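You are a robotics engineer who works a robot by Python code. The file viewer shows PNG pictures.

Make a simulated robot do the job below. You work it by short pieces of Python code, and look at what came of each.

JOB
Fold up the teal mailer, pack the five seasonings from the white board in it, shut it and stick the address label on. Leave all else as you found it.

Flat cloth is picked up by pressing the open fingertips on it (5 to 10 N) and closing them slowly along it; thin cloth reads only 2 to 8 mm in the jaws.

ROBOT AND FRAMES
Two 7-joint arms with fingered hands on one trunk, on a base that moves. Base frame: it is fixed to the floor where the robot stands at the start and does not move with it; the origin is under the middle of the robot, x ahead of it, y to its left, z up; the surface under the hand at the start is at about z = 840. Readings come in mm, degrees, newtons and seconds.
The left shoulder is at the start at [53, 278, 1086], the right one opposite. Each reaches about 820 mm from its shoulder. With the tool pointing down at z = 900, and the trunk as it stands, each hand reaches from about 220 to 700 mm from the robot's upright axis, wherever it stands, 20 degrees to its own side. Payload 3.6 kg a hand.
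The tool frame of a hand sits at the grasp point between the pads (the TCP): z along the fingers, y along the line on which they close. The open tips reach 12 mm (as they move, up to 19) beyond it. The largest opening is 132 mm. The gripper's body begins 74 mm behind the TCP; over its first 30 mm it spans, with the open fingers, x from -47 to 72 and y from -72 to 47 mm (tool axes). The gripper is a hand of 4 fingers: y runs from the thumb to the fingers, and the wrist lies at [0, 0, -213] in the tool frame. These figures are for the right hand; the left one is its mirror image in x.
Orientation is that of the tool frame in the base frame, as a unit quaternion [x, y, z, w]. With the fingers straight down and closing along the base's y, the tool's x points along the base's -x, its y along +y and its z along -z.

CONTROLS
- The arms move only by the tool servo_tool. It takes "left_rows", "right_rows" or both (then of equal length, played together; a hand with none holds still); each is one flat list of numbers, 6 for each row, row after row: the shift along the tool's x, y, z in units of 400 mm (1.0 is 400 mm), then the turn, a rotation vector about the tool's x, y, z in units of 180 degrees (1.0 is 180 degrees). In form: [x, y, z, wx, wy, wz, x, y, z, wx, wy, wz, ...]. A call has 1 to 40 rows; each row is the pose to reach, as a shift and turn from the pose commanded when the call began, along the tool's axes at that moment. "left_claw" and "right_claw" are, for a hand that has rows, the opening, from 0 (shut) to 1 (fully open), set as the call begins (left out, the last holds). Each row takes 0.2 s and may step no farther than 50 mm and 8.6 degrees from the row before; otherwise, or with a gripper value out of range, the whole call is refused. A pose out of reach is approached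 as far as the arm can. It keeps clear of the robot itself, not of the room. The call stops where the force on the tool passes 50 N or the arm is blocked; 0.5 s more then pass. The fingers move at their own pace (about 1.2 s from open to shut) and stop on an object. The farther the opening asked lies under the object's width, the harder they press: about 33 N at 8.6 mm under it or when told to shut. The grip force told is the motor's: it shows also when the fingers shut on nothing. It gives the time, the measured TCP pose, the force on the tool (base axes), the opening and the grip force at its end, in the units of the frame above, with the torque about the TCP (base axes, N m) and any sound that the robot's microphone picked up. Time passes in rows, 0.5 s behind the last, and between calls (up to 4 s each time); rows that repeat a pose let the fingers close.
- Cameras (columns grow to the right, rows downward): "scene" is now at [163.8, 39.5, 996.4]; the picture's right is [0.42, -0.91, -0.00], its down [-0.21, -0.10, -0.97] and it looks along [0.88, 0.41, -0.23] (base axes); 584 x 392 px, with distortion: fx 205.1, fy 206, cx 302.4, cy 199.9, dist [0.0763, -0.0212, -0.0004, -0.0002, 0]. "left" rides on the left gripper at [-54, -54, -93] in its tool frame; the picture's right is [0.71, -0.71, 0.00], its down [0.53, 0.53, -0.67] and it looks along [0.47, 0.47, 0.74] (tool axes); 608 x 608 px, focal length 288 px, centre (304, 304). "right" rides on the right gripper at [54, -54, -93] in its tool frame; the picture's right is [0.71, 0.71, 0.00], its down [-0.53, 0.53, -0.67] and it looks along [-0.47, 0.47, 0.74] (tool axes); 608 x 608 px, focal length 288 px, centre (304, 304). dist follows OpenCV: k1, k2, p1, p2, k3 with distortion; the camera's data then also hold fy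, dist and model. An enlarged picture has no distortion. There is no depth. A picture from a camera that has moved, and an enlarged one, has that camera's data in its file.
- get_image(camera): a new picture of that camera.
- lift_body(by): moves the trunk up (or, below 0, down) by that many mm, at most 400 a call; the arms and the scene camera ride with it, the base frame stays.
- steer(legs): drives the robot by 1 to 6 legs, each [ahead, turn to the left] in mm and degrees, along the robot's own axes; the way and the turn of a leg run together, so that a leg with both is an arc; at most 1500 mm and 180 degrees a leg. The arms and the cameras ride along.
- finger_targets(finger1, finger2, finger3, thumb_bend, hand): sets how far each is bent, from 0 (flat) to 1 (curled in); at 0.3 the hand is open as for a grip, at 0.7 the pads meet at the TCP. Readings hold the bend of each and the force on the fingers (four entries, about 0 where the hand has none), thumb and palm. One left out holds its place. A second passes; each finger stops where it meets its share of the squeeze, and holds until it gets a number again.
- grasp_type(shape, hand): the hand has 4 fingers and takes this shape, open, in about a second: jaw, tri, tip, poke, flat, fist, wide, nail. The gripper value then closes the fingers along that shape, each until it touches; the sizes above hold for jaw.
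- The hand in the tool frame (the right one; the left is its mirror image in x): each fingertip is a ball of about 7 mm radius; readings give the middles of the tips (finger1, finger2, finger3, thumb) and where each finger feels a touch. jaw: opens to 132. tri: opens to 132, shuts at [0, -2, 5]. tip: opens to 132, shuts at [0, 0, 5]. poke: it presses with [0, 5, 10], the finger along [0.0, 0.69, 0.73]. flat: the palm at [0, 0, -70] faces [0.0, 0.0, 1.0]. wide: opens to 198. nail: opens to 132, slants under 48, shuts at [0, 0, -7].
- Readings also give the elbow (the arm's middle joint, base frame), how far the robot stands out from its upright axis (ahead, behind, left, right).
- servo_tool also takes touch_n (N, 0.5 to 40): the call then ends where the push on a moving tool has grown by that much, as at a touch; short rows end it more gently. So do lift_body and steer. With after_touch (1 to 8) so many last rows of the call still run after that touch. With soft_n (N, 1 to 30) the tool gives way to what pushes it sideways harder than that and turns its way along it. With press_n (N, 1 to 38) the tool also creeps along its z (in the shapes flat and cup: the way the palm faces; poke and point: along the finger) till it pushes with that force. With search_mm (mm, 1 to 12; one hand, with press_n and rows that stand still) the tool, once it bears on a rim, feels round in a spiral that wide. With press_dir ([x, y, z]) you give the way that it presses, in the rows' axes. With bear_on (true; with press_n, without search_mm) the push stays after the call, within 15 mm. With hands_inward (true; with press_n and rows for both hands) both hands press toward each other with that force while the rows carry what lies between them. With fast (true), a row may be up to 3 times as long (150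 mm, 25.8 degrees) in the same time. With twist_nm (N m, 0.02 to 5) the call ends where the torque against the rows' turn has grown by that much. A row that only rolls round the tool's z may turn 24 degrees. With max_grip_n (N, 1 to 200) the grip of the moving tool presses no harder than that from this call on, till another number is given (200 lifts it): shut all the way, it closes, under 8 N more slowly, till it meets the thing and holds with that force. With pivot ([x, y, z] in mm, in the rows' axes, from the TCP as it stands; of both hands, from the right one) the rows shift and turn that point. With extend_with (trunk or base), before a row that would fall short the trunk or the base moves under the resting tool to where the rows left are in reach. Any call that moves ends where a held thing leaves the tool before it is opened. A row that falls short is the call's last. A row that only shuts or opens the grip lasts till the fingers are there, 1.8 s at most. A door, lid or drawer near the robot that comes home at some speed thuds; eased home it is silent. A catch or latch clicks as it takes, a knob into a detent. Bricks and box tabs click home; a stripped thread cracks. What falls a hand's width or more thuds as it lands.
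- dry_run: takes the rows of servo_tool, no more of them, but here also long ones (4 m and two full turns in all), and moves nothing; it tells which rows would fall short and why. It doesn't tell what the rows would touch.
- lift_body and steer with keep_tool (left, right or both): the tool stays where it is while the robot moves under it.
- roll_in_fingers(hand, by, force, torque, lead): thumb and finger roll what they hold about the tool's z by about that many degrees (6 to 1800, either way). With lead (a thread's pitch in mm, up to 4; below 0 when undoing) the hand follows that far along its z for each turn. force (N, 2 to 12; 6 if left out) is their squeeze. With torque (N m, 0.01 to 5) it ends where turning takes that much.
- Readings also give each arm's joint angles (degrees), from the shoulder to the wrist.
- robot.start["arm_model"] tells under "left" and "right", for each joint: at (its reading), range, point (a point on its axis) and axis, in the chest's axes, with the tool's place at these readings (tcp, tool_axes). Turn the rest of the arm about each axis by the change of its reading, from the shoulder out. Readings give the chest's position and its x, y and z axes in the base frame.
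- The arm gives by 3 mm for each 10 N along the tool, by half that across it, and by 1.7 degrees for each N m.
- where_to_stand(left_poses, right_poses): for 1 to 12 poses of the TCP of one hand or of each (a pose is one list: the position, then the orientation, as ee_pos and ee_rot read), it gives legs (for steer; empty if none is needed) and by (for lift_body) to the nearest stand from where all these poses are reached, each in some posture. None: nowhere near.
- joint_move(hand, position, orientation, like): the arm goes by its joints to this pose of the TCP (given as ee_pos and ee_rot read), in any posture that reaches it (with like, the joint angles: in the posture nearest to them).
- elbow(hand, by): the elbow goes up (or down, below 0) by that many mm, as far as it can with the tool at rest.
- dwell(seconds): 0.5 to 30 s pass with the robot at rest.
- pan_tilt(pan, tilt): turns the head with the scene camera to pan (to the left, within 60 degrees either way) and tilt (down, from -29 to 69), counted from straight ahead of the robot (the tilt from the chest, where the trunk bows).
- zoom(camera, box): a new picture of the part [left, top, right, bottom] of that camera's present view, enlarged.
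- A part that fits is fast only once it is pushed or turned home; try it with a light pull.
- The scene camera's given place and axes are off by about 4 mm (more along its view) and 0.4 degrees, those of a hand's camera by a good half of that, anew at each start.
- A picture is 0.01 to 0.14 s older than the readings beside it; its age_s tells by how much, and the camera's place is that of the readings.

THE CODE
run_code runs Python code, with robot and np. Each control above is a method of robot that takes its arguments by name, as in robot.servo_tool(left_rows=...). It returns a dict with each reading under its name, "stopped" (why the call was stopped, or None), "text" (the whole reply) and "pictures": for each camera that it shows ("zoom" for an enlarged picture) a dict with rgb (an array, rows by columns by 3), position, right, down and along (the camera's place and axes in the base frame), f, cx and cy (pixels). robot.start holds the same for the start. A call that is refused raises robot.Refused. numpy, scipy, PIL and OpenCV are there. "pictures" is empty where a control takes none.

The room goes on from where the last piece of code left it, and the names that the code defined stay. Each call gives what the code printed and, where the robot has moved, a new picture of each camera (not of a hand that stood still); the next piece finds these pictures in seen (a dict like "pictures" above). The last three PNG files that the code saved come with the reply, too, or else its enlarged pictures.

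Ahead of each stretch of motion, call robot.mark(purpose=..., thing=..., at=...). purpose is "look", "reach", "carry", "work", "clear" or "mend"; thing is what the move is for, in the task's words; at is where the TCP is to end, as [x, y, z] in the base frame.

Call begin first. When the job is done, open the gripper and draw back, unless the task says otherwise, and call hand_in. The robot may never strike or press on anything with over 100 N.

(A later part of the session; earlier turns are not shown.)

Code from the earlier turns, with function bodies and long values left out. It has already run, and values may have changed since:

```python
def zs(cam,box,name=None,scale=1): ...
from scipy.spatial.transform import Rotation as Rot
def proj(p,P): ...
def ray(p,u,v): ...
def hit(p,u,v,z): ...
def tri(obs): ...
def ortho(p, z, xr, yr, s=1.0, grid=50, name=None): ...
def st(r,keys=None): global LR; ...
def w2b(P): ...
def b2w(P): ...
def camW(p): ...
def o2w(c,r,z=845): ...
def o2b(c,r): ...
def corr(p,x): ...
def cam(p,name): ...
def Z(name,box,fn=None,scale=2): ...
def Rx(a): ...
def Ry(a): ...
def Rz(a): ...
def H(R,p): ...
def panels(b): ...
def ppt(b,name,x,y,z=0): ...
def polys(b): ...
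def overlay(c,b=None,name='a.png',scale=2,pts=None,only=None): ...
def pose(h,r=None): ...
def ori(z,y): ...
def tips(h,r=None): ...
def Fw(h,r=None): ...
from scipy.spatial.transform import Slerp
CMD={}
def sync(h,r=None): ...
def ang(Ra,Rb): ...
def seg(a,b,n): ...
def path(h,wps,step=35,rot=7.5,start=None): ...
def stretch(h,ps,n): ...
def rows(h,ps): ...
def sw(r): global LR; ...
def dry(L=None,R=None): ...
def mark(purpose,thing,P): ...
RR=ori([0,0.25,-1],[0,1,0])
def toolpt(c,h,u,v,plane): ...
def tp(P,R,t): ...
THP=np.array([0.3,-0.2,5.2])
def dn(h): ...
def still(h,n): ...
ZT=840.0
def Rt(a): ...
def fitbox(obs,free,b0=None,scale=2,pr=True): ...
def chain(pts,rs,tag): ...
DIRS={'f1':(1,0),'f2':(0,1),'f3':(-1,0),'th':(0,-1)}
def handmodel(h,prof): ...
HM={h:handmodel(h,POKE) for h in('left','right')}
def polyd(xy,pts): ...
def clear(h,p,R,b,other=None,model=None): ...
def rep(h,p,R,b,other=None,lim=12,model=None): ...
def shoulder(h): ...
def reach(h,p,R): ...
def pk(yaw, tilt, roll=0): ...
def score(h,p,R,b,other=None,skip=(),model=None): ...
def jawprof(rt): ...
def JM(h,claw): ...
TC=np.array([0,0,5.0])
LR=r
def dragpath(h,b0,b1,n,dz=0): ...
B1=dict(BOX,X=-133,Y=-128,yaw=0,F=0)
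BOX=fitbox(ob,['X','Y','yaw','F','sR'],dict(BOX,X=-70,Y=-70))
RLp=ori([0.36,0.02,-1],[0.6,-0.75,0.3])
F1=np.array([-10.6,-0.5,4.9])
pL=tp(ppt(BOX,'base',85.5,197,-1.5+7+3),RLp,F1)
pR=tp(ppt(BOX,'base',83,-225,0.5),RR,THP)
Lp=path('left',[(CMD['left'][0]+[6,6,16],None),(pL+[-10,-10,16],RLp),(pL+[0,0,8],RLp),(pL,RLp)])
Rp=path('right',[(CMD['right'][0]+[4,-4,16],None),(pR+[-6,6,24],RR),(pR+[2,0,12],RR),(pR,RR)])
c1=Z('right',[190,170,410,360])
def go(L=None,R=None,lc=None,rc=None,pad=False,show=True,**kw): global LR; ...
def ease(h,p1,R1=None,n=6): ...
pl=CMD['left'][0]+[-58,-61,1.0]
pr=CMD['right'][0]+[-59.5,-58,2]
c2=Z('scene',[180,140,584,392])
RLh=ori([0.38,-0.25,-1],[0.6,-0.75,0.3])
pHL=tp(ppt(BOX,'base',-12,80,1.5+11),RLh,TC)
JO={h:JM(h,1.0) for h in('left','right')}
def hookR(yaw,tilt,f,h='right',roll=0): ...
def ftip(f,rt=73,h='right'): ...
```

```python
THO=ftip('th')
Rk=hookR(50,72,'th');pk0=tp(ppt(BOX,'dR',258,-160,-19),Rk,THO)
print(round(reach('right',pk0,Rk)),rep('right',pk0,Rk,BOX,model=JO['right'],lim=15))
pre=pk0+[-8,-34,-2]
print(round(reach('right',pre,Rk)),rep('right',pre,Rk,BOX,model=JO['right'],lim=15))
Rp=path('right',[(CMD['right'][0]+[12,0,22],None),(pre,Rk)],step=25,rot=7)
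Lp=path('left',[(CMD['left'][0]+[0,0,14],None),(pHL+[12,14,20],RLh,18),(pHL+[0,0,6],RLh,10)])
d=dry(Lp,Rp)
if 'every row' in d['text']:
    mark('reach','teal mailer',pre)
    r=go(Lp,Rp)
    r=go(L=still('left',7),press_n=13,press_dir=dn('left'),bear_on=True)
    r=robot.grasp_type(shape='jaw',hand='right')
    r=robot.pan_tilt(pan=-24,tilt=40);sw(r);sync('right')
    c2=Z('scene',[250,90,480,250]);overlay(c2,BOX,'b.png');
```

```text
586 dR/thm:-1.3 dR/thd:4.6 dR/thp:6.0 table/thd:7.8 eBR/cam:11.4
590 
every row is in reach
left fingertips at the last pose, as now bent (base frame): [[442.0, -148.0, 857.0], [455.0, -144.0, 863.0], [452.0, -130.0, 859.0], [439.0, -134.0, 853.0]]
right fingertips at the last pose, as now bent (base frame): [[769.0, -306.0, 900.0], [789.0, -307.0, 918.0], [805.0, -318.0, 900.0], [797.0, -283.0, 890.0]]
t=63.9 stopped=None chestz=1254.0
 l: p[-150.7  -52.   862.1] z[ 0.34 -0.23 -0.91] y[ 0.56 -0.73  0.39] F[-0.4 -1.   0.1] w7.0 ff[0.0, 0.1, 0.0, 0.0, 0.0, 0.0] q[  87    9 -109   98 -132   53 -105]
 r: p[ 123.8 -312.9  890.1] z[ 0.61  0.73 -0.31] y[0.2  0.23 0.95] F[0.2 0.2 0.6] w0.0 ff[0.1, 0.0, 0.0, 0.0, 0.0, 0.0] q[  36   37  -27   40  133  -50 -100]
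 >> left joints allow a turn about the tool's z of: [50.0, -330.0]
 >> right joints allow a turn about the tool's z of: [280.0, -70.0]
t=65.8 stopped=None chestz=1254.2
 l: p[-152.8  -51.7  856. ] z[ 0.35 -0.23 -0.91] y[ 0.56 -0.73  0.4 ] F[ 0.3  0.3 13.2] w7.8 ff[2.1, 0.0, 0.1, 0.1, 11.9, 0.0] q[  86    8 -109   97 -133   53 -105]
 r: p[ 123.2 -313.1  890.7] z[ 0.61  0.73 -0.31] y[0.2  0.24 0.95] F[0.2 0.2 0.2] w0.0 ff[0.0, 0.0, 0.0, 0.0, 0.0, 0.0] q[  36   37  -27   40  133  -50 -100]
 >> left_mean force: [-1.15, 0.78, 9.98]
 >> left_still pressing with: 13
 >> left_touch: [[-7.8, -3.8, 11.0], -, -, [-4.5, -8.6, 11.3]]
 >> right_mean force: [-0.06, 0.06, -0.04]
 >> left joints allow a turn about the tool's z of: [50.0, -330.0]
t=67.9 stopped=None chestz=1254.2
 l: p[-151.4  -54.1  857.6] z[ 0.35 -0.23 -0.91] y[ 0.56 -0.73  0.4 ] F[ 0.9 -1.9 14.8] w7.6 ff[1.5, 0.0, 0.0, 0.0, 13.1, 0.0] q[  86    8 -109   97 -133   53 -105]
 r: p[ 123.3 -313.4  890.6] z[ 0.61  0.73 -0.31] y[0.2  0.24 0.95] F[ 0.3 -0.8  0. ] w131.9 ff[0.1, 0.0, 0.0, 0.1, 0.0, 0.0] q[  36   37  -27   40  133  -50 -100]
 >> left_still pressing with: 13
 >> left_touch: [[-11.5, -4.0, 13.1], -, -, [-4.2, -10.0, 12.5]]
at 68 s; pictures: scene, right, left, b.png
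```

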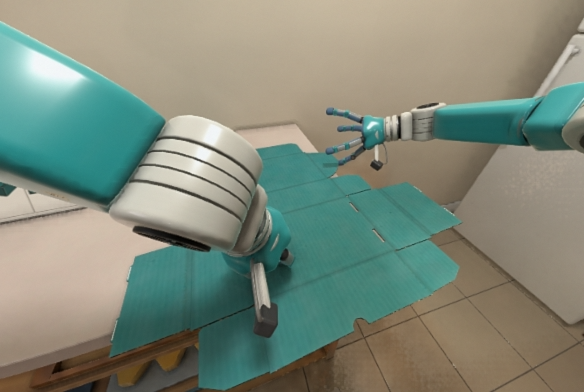

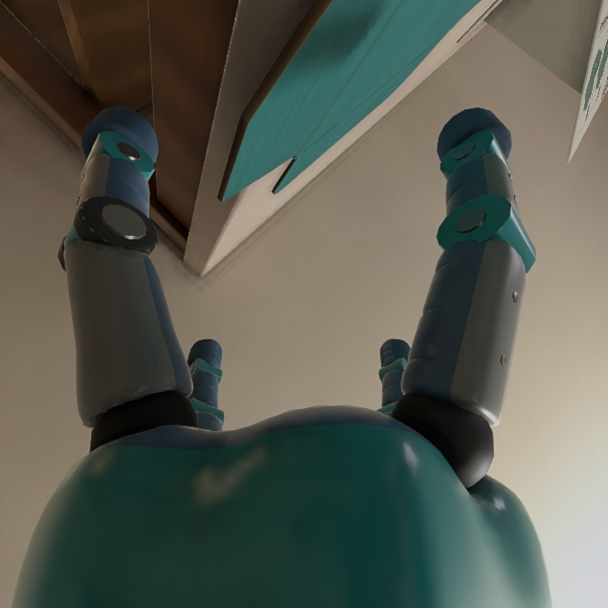

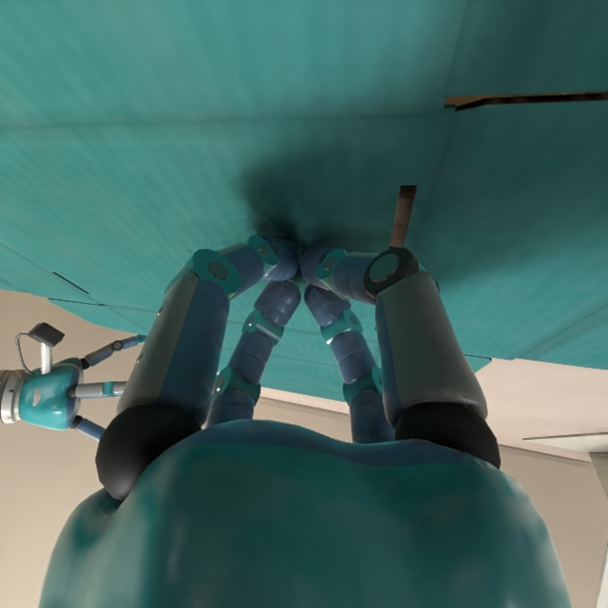

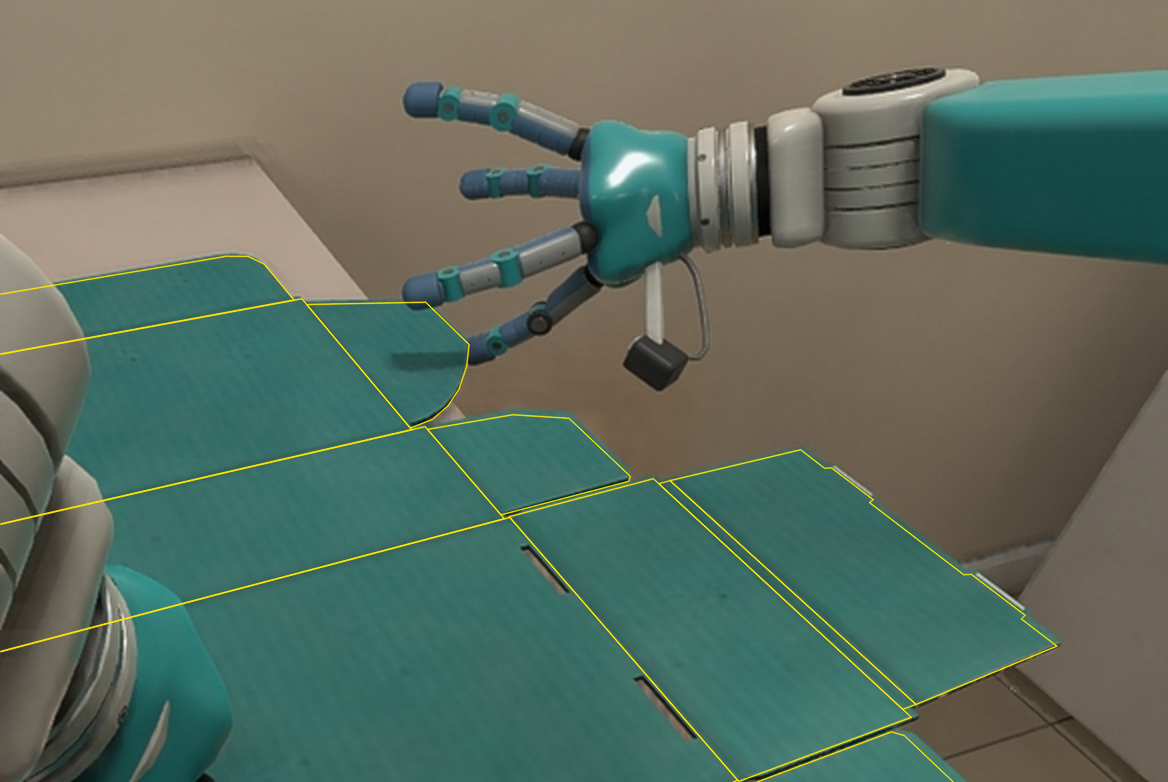

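```python
def contact(h,b,name,x,y,R,tip,model,side=-1,pre='',gap=0.0,names=None,z0=45):
    # move the hand along the panel's normal from afar until it touches the panel
    C,r_,tag=model;sel=np.array([t.startswith(pre) for t in tag]);P=panels(b)
    for z in np.arange(z0,0,-0.5):
        p=tp(ppt(b,name,x,y,side*z),R,tip);Cw=p+C[sel]@R.T;m=99
        for k in (names or [name]):
            T,pts=P[k];l=(Cw-T[:3,3])@T[:3,:3]
            m=min(m,(np.hypot(polyd(l[:,:2],pts),np.maximum(np.abs(l[:,2])-1.5,0))-r_[sel]).min())
        if m<=gap: break
    return p
Rp=path('right',[(pk0+[0,-1,0],Rk)],step=14)
for a,y,yaw,t in[(2,-160,50,72),(5,-159,52,73),(9,-156,55,75),(14,-153,59,77),(20,-151,63,79),(27,-150,67,80),(35,-150,71,80)]:
    b=dict(BOX,B=a);R=hookR(yaw,t,'th');p=contact('right',b,'dR',256,y,R,THO,JO['right'],pre='th')
    print(a,round(reach('right',p,R)),rep('right',p,R,b,model=JO['right'],lim=12));Rp.append((p,R))
d=dry(R=Rp)
if 'every row' in d['text']:
    mark('work','teal mailer',Rp[-1][0])
    r=go(R=Rp)
    c2=Z('scene',[230,60,480,250]);overlay(c2,b,'b.png');
```

```text
2 582 dR/thm:-0.1 dR/thp:6.0 dR/thd:6.3 table/thd:7.8
5 584 dR/thm:-0.1 dR/thp:6.2 dR/thd:6.5 table/thd:6.8
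9 588 dR/thm:-0.2 dR/thp:5.0 table/thd:5.8 dR/thd:8.0
14 593 dR/thm:-0.2 dR/thp:4.1 dR/thd:9.1
20 596 dR/thm:-0.1 dR/thp:4.1 dR/thd:9.2
27 594 dR/thm:-0.2 dR/thp:4.7 dR/thd:8.8
35 588 dR/thm:-0.3 dR/thp:5.7 dR/thd:7.8
every row is in reach
right fingertips at the last pose, as now bent (base frame): [[691.0, -256.0, 999.0], [763.0, -241.0, 1071.0], [835.0, -252.0, 999.0], [763.0, -267.0, 927.0]]
t=70.4 stopped=None chestz=1254.6
 l: p[-150.8  -50.8  859.7] z[ 0.35 -0.23 -0.91] y[ 0.56 -0.73  0.4 ] F[-0.9  1.8 16.5] w7.1 ff[0.1, 0.1, 0.0, 0.1, 16.1, 0.1] q[  86    9 -109   97 -133   53 -105]
 r: p[ 103.9 -278.5  999.8] z[ 0.32  0.93 -0.17] y[0.06 0.16 0.99] F[ 0.3 -0.1 -1.7] w131.9 ff[0.0, 0.0, 0.0, 0.0, 2.1, 0.1] q[ 45  41 -29  37 138 -74 -99]
 >> left_still pressing with: 13
 >> left_touch: [-, -, -, [-3.8, -9.3, 12.3]]
 >> right_touch: [-, -, -, [3.5, -66.5, -5.3]]
 >> right joints allow a turn about the tool's z of: [280.0, -70.0]
at 71 s; pictures: scene, right, b.png
```

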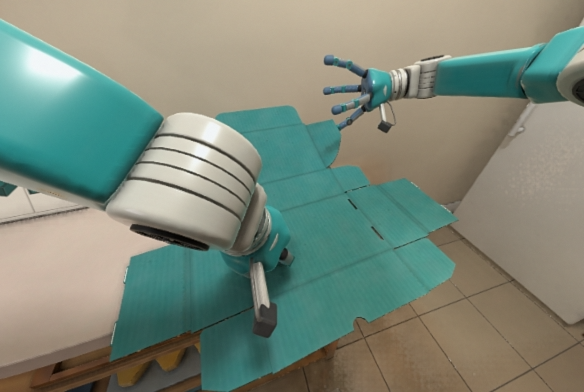

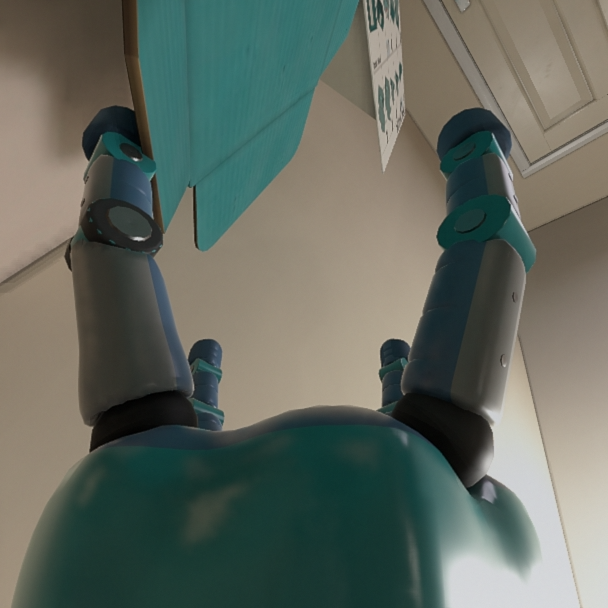

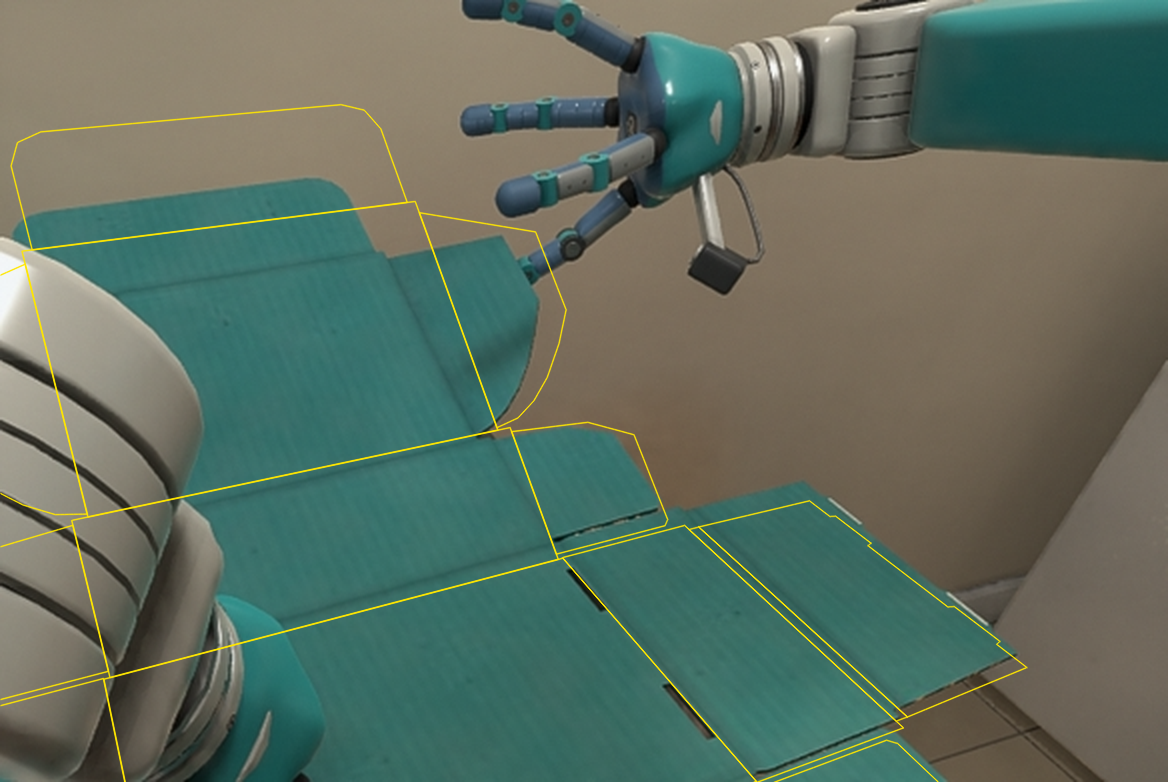

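```python
_src=panels
def panels(b,_f=_src):
    P=_f(dict(b,X=0,Y=0,yaw=0));T=np.eye(4);T[:3,:3]=Rz(b['yaw'])@Ry(b.get('pitch',0))@Rx(b.get('roll',0))
    T[:3,3]=np.array([b['X'],b['Y'],ZT+1.5+b.get('dz',0)])-T[:3,:3]@np.array([0,0,ZT+1.5])
    return {k:(T@A,pts) for k,(A,pts) in P.items()}
BOX.update(pitch=0,roll=0,dz=0)
cA=Z('scene',[205,90,470,270],'a.png');cB=Z('scene',[90,220,480,392],'b.png')
cC=Z('left',[0,0,608,450],'c.png',1.7)
```

```text
at 71 s; pictures: a.png, b.png, c.png
```

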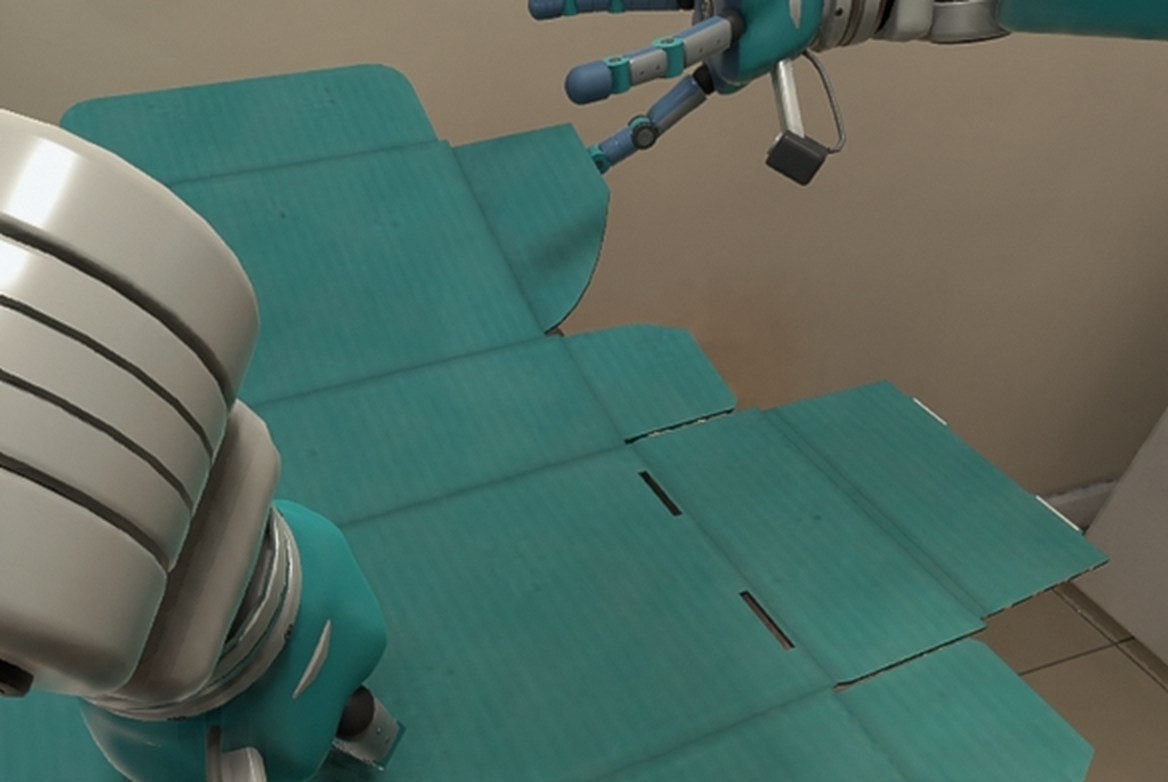

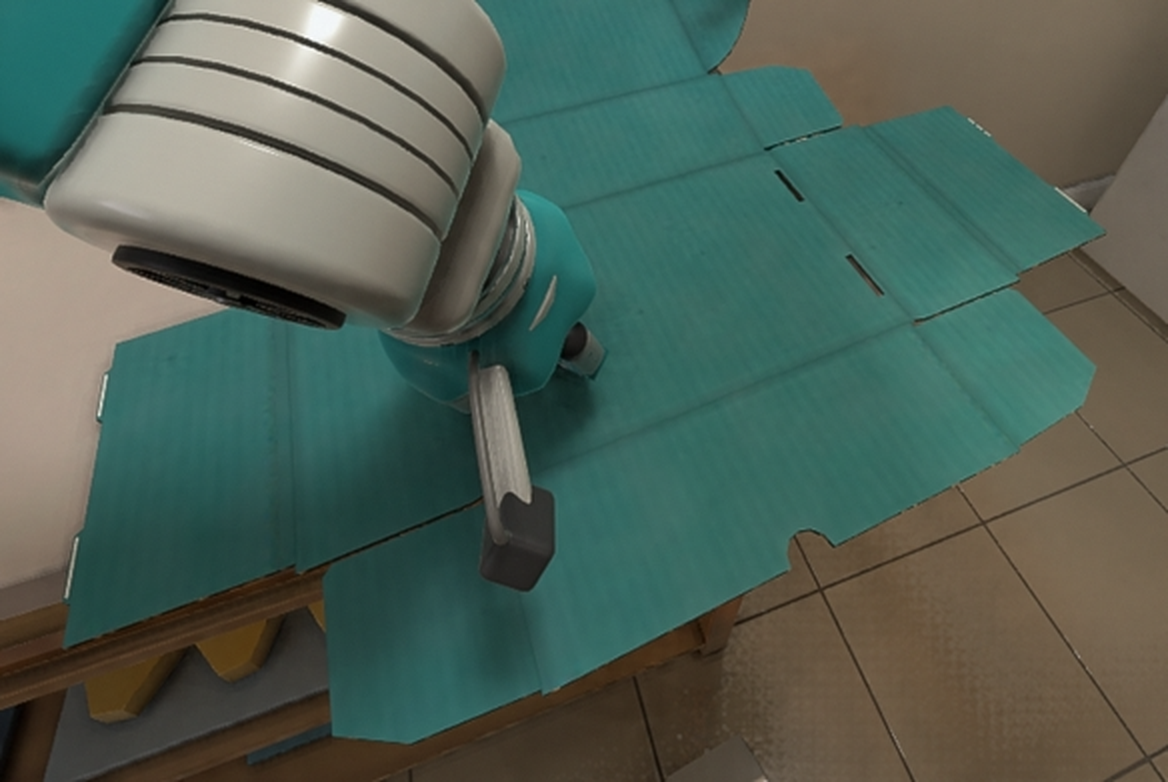

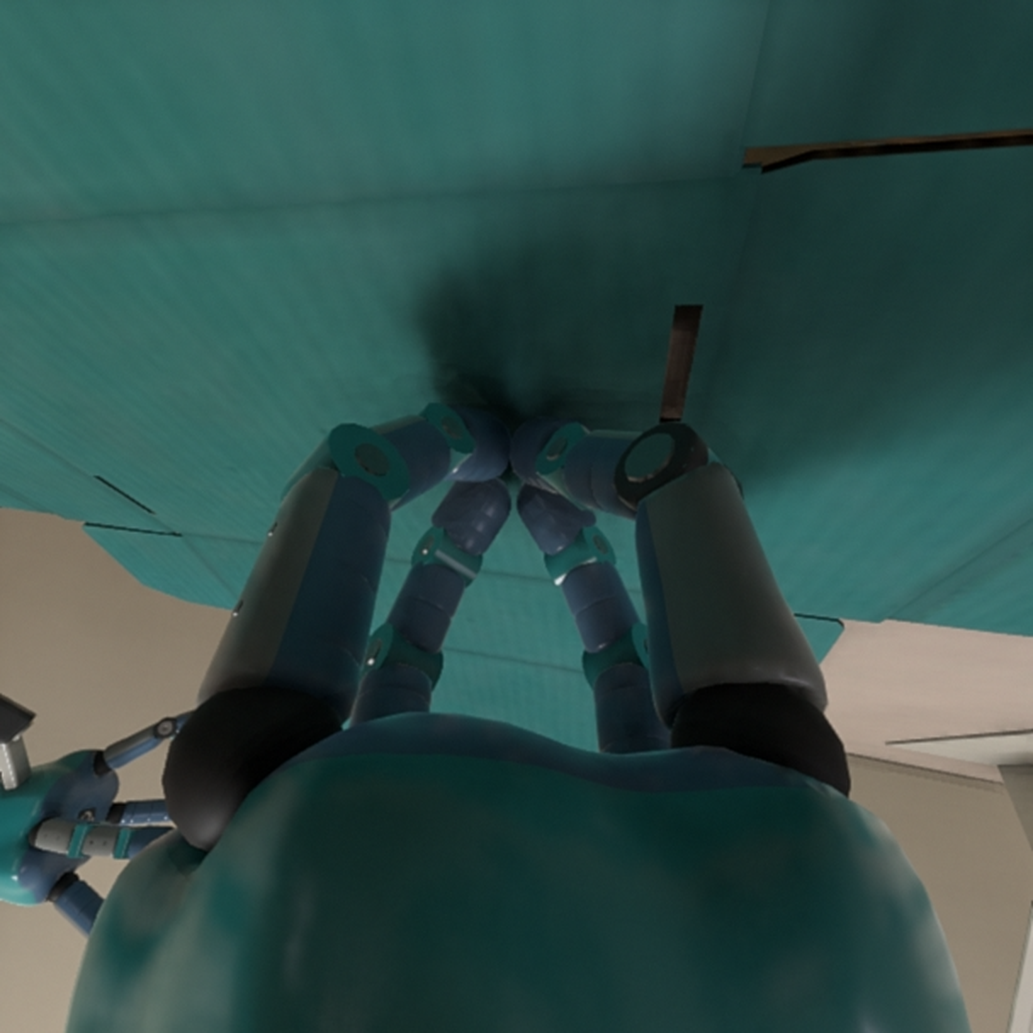

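```python
k=2/1.7
ob=[(cA,(1108,561),('iR',-70,-278.3,1.5)),(cA,(884,380),('iR',70,-278.3,1.5)),(cA,(660,493),('base',40,-113.3,1.5)),(cA,(766,620),('base',-40,-113.3,1.5)),
(cA,(571,124),('dR',270,-176.5,1.5)),(cA,(610,192),('dR',217,-176.5,1.5)),(cA,(447,141),('lid',300.7,-109,1.5)),(cA,(693,329),('eBR',134,-188,1.5)),(cA,(563,335),('B',153,-116.5,1.5)),(cA,(626,441),('base',77.5,-117,1.5)),(cA,(366,64),('tuck',371.3,-85,1.5)),
(cB,(64,648),('iL',-70,278.3,1.5)),(cB,(116,344),('iL',70,278.3,1.5)),(cB,(544,694),('F',-153,116.5,1.5)),(cB,(1019,451),('F',-153,-116.5,1.5)),
(cC,(745*k,157*k),('base',-77.5,116.5,1.5)),(cC,(688*k,306*k),('base',-55.5,113.3,1.5)),(cC,(181*k,534*k),('base',77.5,-117,1.5))]
b=fitbox(ob,['X','Y','yaw','pitch','roll','dz','B','lid','dR','tuck'],dict(BOX,B=25))
print(ppt(b,'base',76,-119),ppt(b,'base',-58,119),ppt(b,'base',-58,-119),ppt(b,'base',76,119));print(tips('right').round(0))
```

```text
{'X': -135.5, 'Y': -130.5, 'yaw': 1.5, 'pitch': -2.6, 'roll': -0.3, 'dz': 3.0, 'B': 17.8, 'lid': 2.3, 'dR': 23.6, 'tuck': 1.0} res [ 1. -2.  0.  1. -3.  3. -3.  1. -1.  1. -0. -1. -1. -1. -5.  1. -4. -4. -3.  4.  4.  0. -2. -0.  1.  1. -4.  2. -0.  1. -5.  0.  2. -0. -7.  2.]
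[ -56.51749411 -247.47093082  848.57002538] [-196.50719743  -13.05836916  841.24650841] [-190.33367928 -250.97503095  842.49138497] [-62.69101226  -9.55426903 847.32514882]
[[  38. -250.  999.]
 [ 109. -262. 1071.]
 [ 174. -298.  998.]
 [ 101. -285.  925.]]
at 71 s; pictures: none, as the robot has not moved
```

```python
Bn=dict(b)
def lidpose(b,x,y,yaw,tilt,roll,names=('lid','dR')):
    R=panels(b)['lid'][0][:3,:3]@Ry(roll)@hookR(yaw,tilt,'th')
    return contact('right',b,'lid',x,y,R,THO,JO['right'],pre='th',names=list(names),z0=30),R
B0=dict(BOX,X=-135.5,Y=-131,yaw=1.5,lid=2,dR=15)
for x in(215,235):
  for yaw in(75,90):
    for tilt in(95,105):
      for roll in(0,15,30):
        bb=dict(B0,B=35);p,R=lidpose(bb,x,-100,yaw,tilt,roll)
        print(x,yaw,tilt,roll,round(reach('right',p,R)),rep('right',p,R,bb,model=JO['right'],lim=12))
```

```text
215 75 95 0 599 eBR/cam:-11.8 dR/thp:-0.4 lid/thd:2.7 dR/thd:3.9 dR/thm:5.0 lid/thm:6.0 dR/palm:11.3
215 75 95 15 596 eBR/cam:-12.5 dR/thp:-0.4 dR/palm:6.7 lid/thd:8.2 dR/thd:8.6 dR/thm:9.1 lid/thm:9.6
215 75 95 30 598 dR/thp:-0.2 dR/f3p:1.3 dR/palm:4.0 eBR/cam:4.7 dR/f3m:10.6 dR/thm:11.6
215 75 105 0 634 lid/thd:-0.3 dR/thd:2.1 eBR/cam:4.0 dR/thm:4.9 lid/thm:5.7 dR/thp:8.7
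215 75 105 15 622 eBR/cam:-18.7 lid/thd:-0.3 dR/thd:1.7 dR/thm:3.6 dR/thp:4.4 lid/thm:4.6 dR/f3p:9.5
215 75 105 30 612 lid/thd:-0.3 eBR/cam:-0.0 dR/thp:0.6 dR/thd:1.1 dR/thm:2.2 lid/thm:3.4 dR/f3p:3.7
215 90 95 0 620 dR/thp:-0.1 lid/thd:5.2 dR/palm:5.7 dR/thd:6.2 dR/thm:7.5 lid/thm:8.4 eBR/cam:11.4
215 90 95 15 626 dR/thp:-0.5 lid/thd:4.2 dR/thd:5.2 dR/palm:5.6 dR/thm:6.5 lid/thm:7.5
215 90 95 30 633 dR/thp:-0.3 lid/thd:2.2 dR/thd:3.3 dR/thm:4.4 dR/palm:5.6 lid/thm:5.8 tuck/f3d:6.9
215 90 105 0 653 lid/thd:-0.3 dR/thd:2.0 dR/thm:5.1 lid/thm:6.1 dR/thp:8.4 dR/palm:11.3
215 90 105 15 654 lid/thd:-0.3 dR/thd:2.0 dR/thm:4.9 lid/thm:5.9 dR/f3p:7.3 dR/thp:8.6 eBR/cam:8.6
215 90 105 30 656 lid/thd:-0.3 dR/thd:1.8 dR/thm:4.5 lid/thm:5.6 dR/f3p:8.9 dR/thp:9.4 eBR/cam:10.1
235 75 95 0 608 eBR/cam:-1.4 dR/thp:-0.3 dR/palm:3.5 lid/thd:6.7 dR/thd:7.7 dR/thm:8.8 lid/thm:9.4
235 75 95 15 605 eBR/cam:-1.6 dR/thp:-0.3 dR/palm:2.4 lid/thd:11.7
235 75 95 30 606 dR/thp:-0.0 dR/palm:1.2
235 75 105 0 639 lid/thd:-0.3 dR/thd:2.1 dR/thm:4.9 lid/thm:5.7 eBR/cam:7.4 dR/thp:7.6 dR/palm:9.6
235 75 105 15 627 eBR/cam:-6.4 lid/thd:-0.3 dR/thd:1.7 dR/thp:2.7 dR/thm:3.6 lid/thm:4.6 dR/palm:6.8
235 75 105 30 619 dR/thp:-0.3 lid/thd:0.7 dR/thd:2.1 dR/thm:3.1 lid/thm:4.2 eBR/cam:5.8 dR/palm:6.2
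235 90 95 0 627 dR/thp:-0.2 lid/thd:5.2 dR/palm:5.6 dR/thd:6.2 dR/thm:7.5 lid/thm:8.4
235 90 95 15 633 dR/thp:-0.5 lid/thd:4.2 dR/thd:5.2 dR/palm:5.6 dR/thm:6.5 lid/thm:7.5
235 90 95 30 641 dR/thp:-0.3 lid/thd:2.2 dR/thd:3.3 dR/thm:4.4 dR/palm:5.6 lid/thm:5.8 tuck/f3d:6.9
235 90 105 0 659 lid/thd:-0.3 dR/thd:2.0 dR/thm:5.1 lid/thm:6.1 dR/thp:8.3 dR/palm:11.3
235 90 105 15 661 lid/thd:-0.3 dR/thd:2.0 dR/thm:4.9 lid/thm:5.9 dR/thp:8.6 dR/palm:10.7
235 90 105 30 663 lid/thd:-0.3 dR/thd:1.8 dR/thm:4.5 lid/thm:5.6 dR/thp:9.4 dR/palm:10.5
at 71 s; pictures: none, as the robot has not moved
```

```python
B0=dict(BOX,X=-135.5,Y=-131,yaw=1.5,lid=2,dR=21)
Rp=[];prev=CMD['right']
for a,x,y,yaw,t,lag in[(23,250,-147,68,83,20),(28,245,-139,65,85,22),(34,240,-132,65,87,24),(41,235,-128,68,88,27),(48,232,-126,72,88,29),(55,230,-125,76,88,30),(62,228,-124,80,88,31),(69,228,-124,83,88,32),(76,228,-124,85,88,33),(83,228,-124,86,88,34),(90,228,-124,87,88,35),(97,228,-124,87,88,36),(103,228,-124,87,88,37),(108,228,-124,87,88,38)]:
    bb=dict(B0,B=a)
    R=panels(bb)['lid'][0][:3,:3]@Ry(lag)@hookR(yaw,t,'th')
    p=contact('right',bb,'lid',x,y,R,THO,JO['right'],pre='th',names=['lid','dR'],z0=30)
    print(a,p.round(0),round(np.linalg.norm(p-prev[0])),round(ang(R,prev[1]),1),round(reach('right',p,R)),rep('right',p,R,bb,pose('left'),model=JO['right'],lim=12));Rp.append((p,R));prev=(p,R)
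d=dry(R=Rp)
```

```text
23 [  98. -268.  985.] 19 6.9 588 dR/thm:4.0 dR/thd:5.3 dR/thp:7.5
28 [  82. -263.  996.] 20 5.2 565 dR/thp:0.1 dR/thm:0.3 dR/thd:2.4
34 [  66. -259. 1003.] 19 5.2 555 dR/thp:-0.2 dR/thm:2.8 dR/thd:4.6
41 [  46. -257. 1013.] 23 5.4 547 dR/thp:-0.2 dR/thm:4.0 dR/thd:4.5
48 [  24. -255. 1023.] 24 6.4 538 dR/thp:-0.3 dR/thd:2.9 dR/thm:3.8 lid/thd:10.3
55 [  -0. -255. 1032.] 25 7.2 528 dR/thp:-0.2 dR/thd:1.1 dR/thm:3.6 lid/thd:9.0
62 [ -24. -255. 1036.] 25 7.2 518 dR/thd:-0.2 dR/thp:0.5 dR/thm:3.2 lid/thd:7.8
69 [ -47. -255. 1040.] 23 6.7 505 dR/thd:-0.2 dR/thp:2.0 dR/thm:3.7 lid/thd:7.8
76 [ -70. -256. 1040.] 23 6.3 491 dR/thd:-0.2 dR/thp:3.0 dR/thm:4.0 lid/thd:7.8
83 [ -94. -256. 1038.] 23 6.1 476 dR/thd:-0.2 dR/thp:3.5 dR/thm:4.1 lid/thd:7.8
90 [-117. -257. 1033.] 24 6.1 463 dR/thd:-0.2 dR/thp:4.0 dR/thm:4.3 lid/thd:7.8
97 [-139. -258. 1026.] 24 6.0 453 dR/thd:-0.2 dR/thp:4.1 dR/thm:4.3 lid/thd:7.8
103 [-157. -258. 1017.] 20 5.0 446 dR/thd:-0.2 dR/thp:4.2 dR/thm:4.3 lid/thd:7.8
108 [-172. -258. 1009.] 17 4.0 443 dR/thd:-0.2 dR/thm:4.3 dR/thp:4.4 lid/thd:7.8
every row is in reach
right fingertips at the last pose, as now bent (base frame): [[475.0, -338.0, 941.0], [431.0, -357.0, 1032.0], [518.0, -328.0, 1077.0], [561.0, -308.0, 986.0]]
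at 71 s; pictures: scene
```

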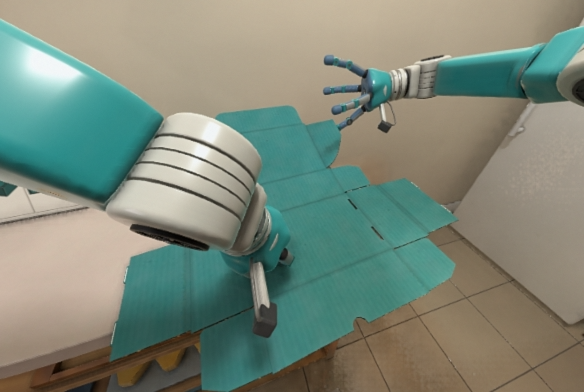

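```python
RPall=Rp
mark('work','teal mailer',RPall[7][0])
r=go(L=still('left',4),press_n=22,press_dir=dn('left'),bear_on=True,show=False)
r=go(R=RPall[:8])
c2=Z('scene',[190,40,480,290]);overlay(c2,dict(B0,B=69),'b.png');
```

```text
t=74.6 stopped=None chestz=1254.3
 l: p[-151.7  -51.2  858. ] z[ 0.35 -0.23 -0.91] y[ 0.56 -0.73  0.4 ] F[ 0.6  2.9 20.5] w7.7 ff[2.1, 0.0, 0.0, 0.1, 19.1, 0.0] q[  86    8 -109   97 -134   53 -105]
 r: p[ -47.3 -251.8 1041.5] z[0.09 0.99 0.05] y[-0.62  0.02  0.78] F[ 0.3 -0.6 -0.1] w131.4 ff[0.0, 0.0, 0.0, 0.0, 0.0, 0.0] q[  18   43  -11   79  138  -77 -128]
 >> left_still pressing with: 22
 >> left_touch: [[-8.8, -4.6, 12.7], -, -, [-3.8, -8.3, 10.9]]
 >> right joints allow a turn about the tool's z of: [310.0, -50.0]
at 75 s; pictures: scene, right, b.png
```

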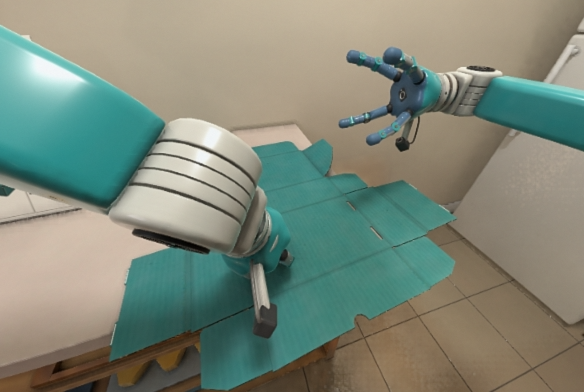

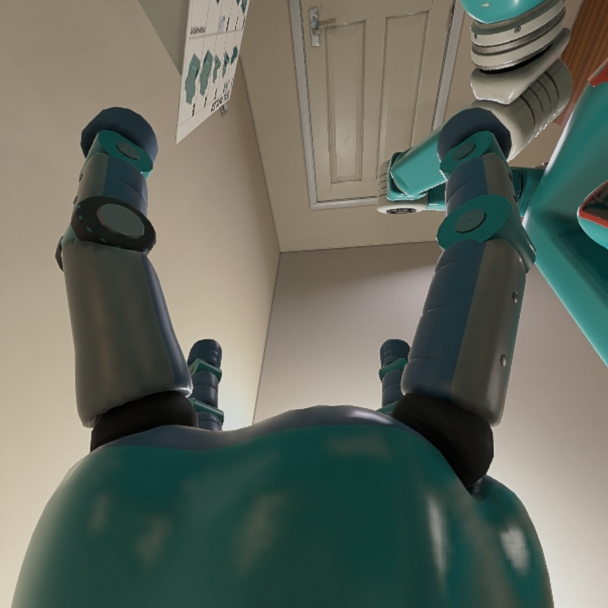

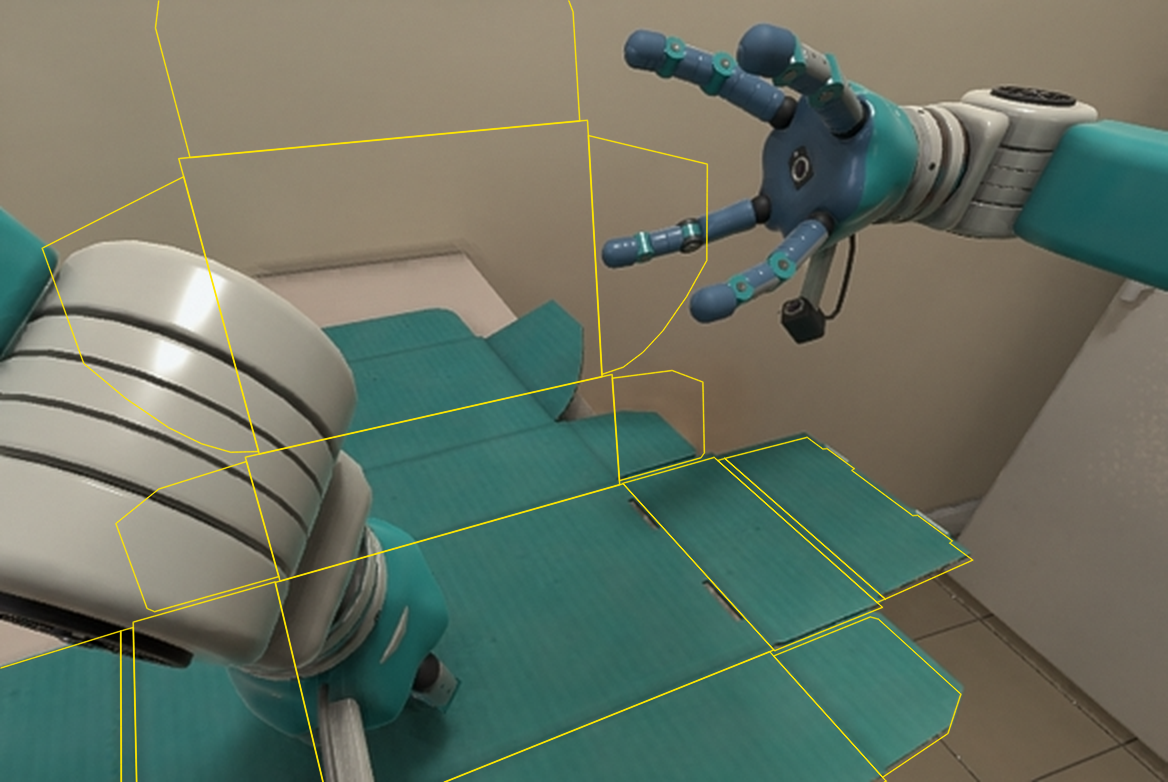

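```python
cA=Z('scene',[245,125,470,275],'a.png');cB=Z('scene',[90,220,480,392],'b.png')
cD=Z('left',[0,250,200,420],'c.png',1.5)
```

```text
at 75 s; pictures: a.png, b.png, c.png
```

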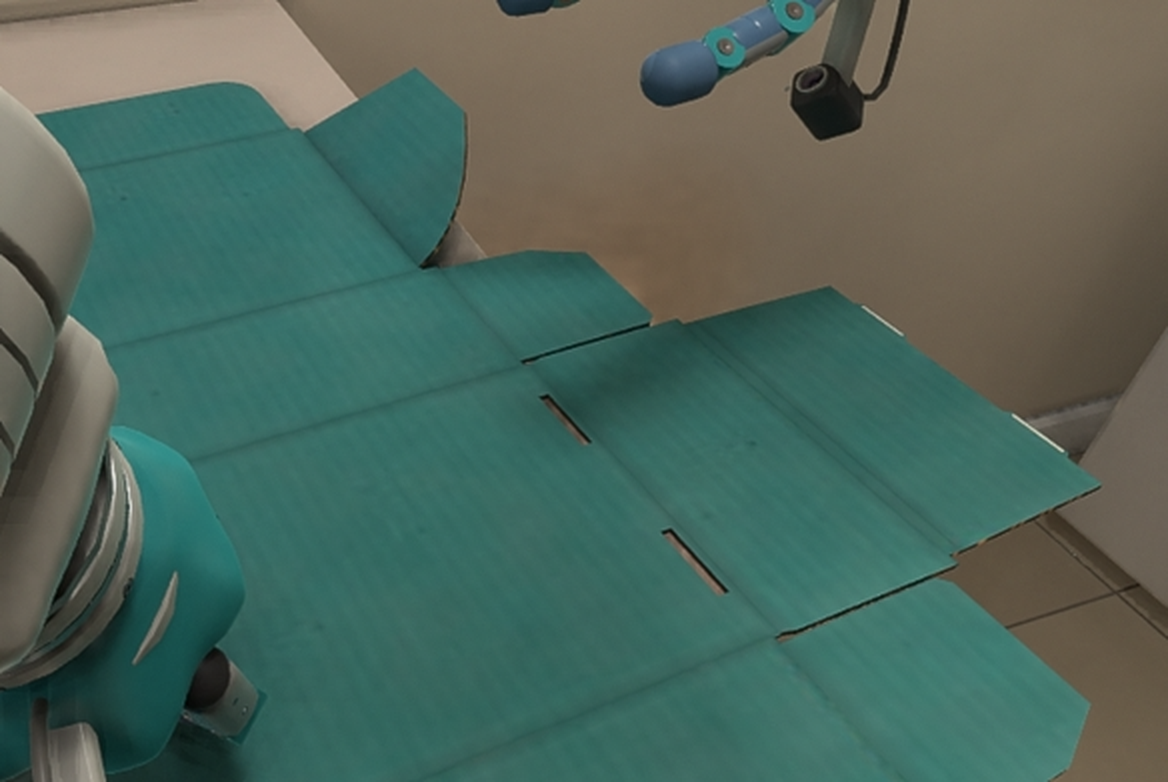

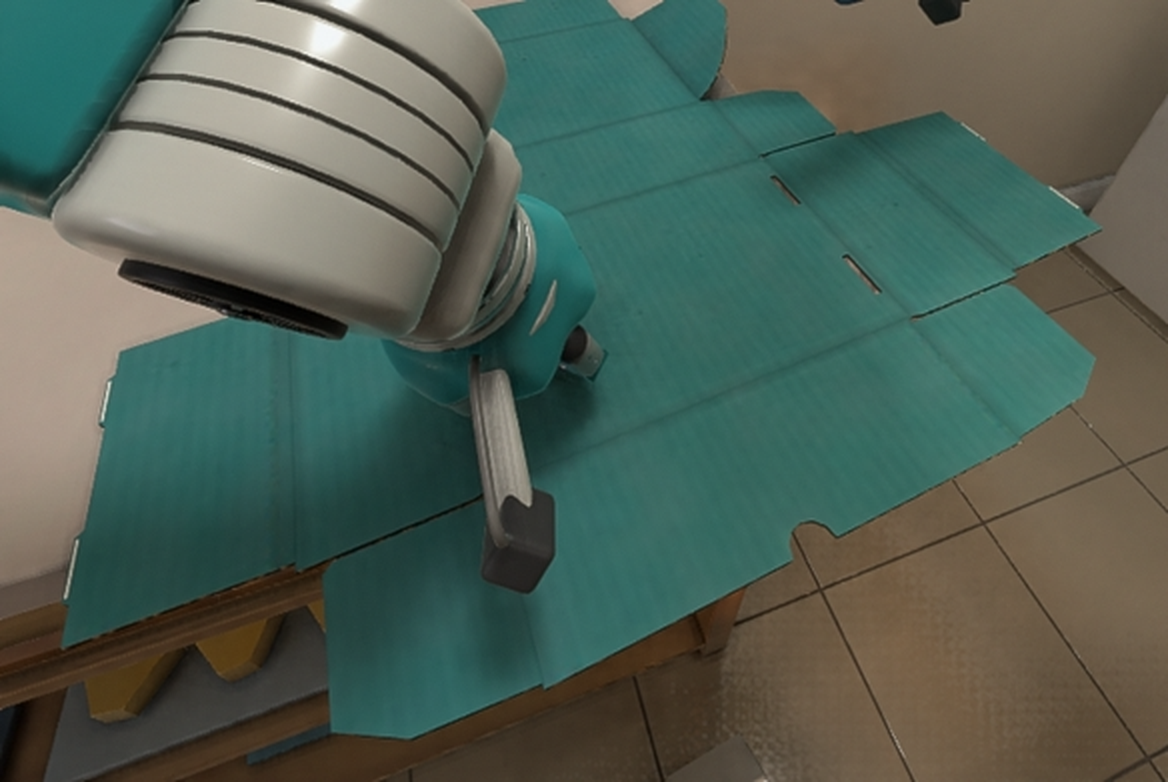

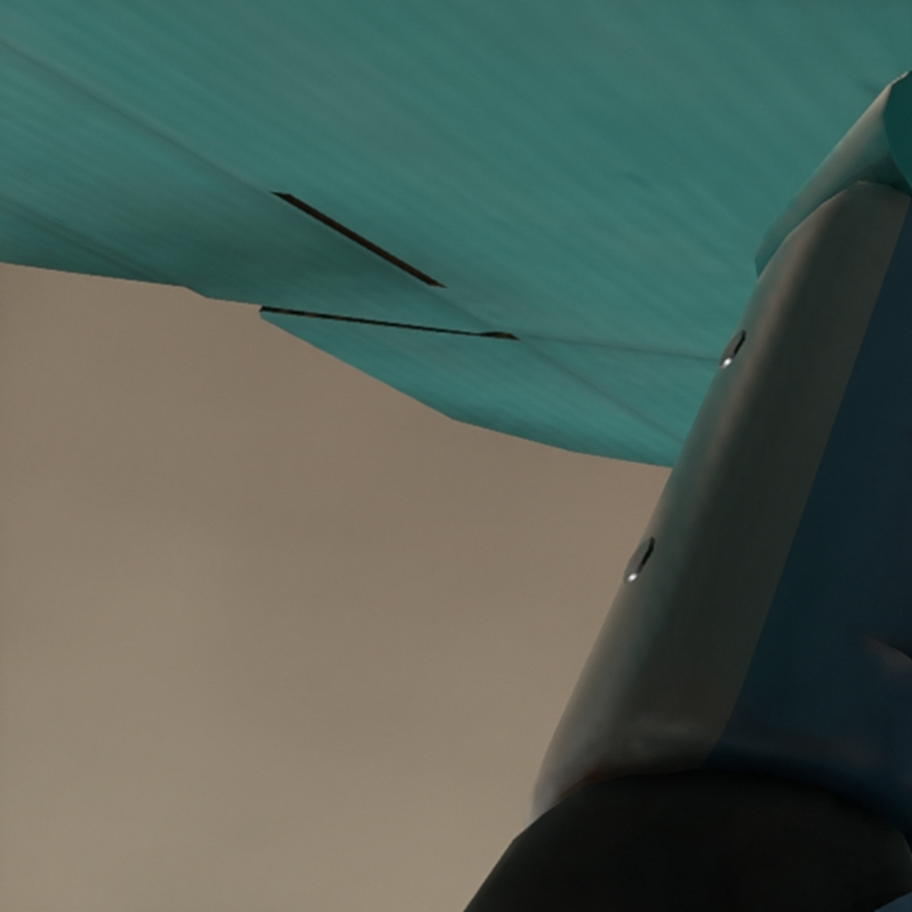

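```python
ob=[(cA,(1101,486),('iR',-70,-278.3,1.5)),(cA,(830,286),('iR',70,-278.3,1.5)),(cA,(565,419),('base',40,-113.3,1.5)),(cA,(696,562),('base',-40,-113.3,1.5)),
(cA,(415,68),('dR',270,-176.5,1.5)),(cA,(465,114),('dR',217,-176.5,1.5)),(cA,(300,129),('lid',300.7,-109,1.5)),(cA,(586,253),('eBR',134,-188,1.5)),(cA,(439,267),('B',153,-116.5,1.5)),(cA,(522,361),('base',77.5,-117,1.5)),(cA,(228,82),('tuck',371.3,-85,1.5)),
(cB,(62,648),('iL',-70,278.3,1.5)),(cB,(119,352),('iL',70,278.3,1.5)),(cB,(546,687),('F',-153,116.5,1.5)),(cB,(1021,442),('F',-153,-116.5,1.5)),(cD,(455*k*1.7/1.5,420*k*1.7/1.5),('eBR',134,-188,1.5))]
BOX=fitbox(ob,['X','Y','yaw','B','lid','dR','tuck'],dict(BOX,B=5,dR=40))
```

```text
{'X': -133.5, 'Y': -131.2, 'yaw': 2.2, 'B': 0.8, 'lid': 1.2, 'dR': 35.4, 'tuck': -1.3} res [ -4.  -4.  -4.  -1.  -2.  -1.  -5.  -3.  -1.   2.  -2.   0.  -3.  -2.  -2.   3.  -5.   1.  -2.   1. -13.   1.   2.  -1.   2.  -1.  -1.  -0.  -1.  -2. -13.
  -6.]
at 75 s; pictures: none, as the robot has not moved
```

```python
BOX.update(X=-134.5,Y=-131.5,yaw=2.0,B=0.5,lid=0,tuck=0,dR=36)
def lidR(bb,yaw,t,lag,f): return panels(bb)['lid'][0][:3,:3]@Ry(lag)@hookR(yaw,t,f)
for f in('f3','f2'):
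  print(f);FT=ftip(f)
  for x in(225,245):
   for yaw in(55,65):
    for t in(78,86):
      bb=dict(BOX,B=7);R=Rz(2)@hookR(yaw,t,f);p=tp(ppt(bb,'lid',x,-97,-9),R,FT)
      print(x,yaw,t,round(reach('right',p,R)),rep('right',p,R,bb,model=JO['right'],lim=9))
```

```text
f3
225 55 78 557 dR/f3p:-9.0 dR/f3m:-5.1 lid/f3m:-4.8 dR/f3d:-4.1 lid/f3d:-3.8 table/f3d:3.4 table/f3m:6.2
225 55 86 569 dR/f3p:-5.0 dR/f3m:-2.7 lid/f3m:-2.6 dR/f3d:-1.7 lid/f3d:-1.6 table/f3d:3.4 table/f3m:3.7
225 65 78 585 dR/f3p:-9.0 dR/f3m:-3.9 lid/f3m:-3.4 dR/f3d:-2.9 lid/f3d:-2.9 table/f3d:3.4 dR/palm:5.1
225 65 86 599 dR/f3m:-1.7 lid/f3m:-1.5 lid/f3d:-1.2 dR/f3p:-0.8 dR/f3d:-0.7 table/f3d:3.4 table/f3m:3.7
245 55 78 571 dR/f3p:-9.0 dR/f3m:-5.1 lid/f3m:-4.8 dR/f3d:-4.1 lid/f3d:-3.8 dR/palm:2.2 table/f3d:5.9
245 55 86 583 dR/f3p:-7.1 dR/f3m:-2.7 lid/f3m:-2.6 dR/f3d:-1.7 lid/f3d:-1.6 dR/palm:0.2 table/f3d:5.9
245 65 78 600 dR/f3p:-9.0 dR/f3m:-3.9 lid/f3m:-3.4 dR/f3d:-2.9 lid/f3d:-2.9 dR/palm:0.0 table/f3d:5.9
245 65 86 613 dR/f3p:-2.4 dR/f3m:-1.7 lid/f3m:-1.5 lid/f3d:-1.2 dR/palm:-1.0 dR/f3d:-0.7 table/f3d:5.9
f2
225 55 78 557 dR/f2p:-9.0 dR/f2m:-5.1 lid/f2m:-4.8 dR/f2d:-4.1 lid/f2d:-3.8 table/f2d:3.4 table/f2m:6.2
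225 55 86 569 dR/f2p:-5.0 dR/f2m:-2.7 lid/f2m:-2.6 dR/f2d:-1.7 lid/f2d:-1.6 table/f2d:3.4 table/f2m:3.7
225 65 78 585 dR/f2p:-9.0 dR/f2m:-3.9 lid/f2m:-3.4 dR/f2d:-2.9 lid/f2d:-2.9 table/f2d:3.4 dR/palm:5.1
225 65 86 599 dR/f2m:-1.7 lid/f2m:-1.5 lid/f2d:-1.2 dR/f2p:-0.8 dR/f2d:-0.7 table/f2d:3.4 table/f2m:3.7
245 55 78 571 dR/f2p:-9.0 dR/f2m:-5.1 lid/f2m:-4.8 dR/f2d:-4.1 lid/f2d:-3.8 dR/palm:2.2 table/f2d:5.9
245 55 86 583 dR/f2p:-7.1 dR/f2m:-2.7 lid/f2m:-2.6 dR/f2d:-1.7 lid/f2d:-1.6 dR/palm:0.2 table/f2d:5.9
245 65 78 600 dR/f2p:-9.0 dR/f2m:-3.9 lid/f2m:-3.4 dR/f2d:-2.9 lid/f2d:-2.9 dR/palm:0.0 table/f2d:5.9
245 65 86 613 dR/f2p:-2.4 dR/f2m:-1.7 lid/f2m:-1.5 lid/f2d:-1.2 dR/palm:-1.0 dR/f2d:-0.7 table/f2d:5.9
at 75 s; pictures: none, as the robot has not moved
```

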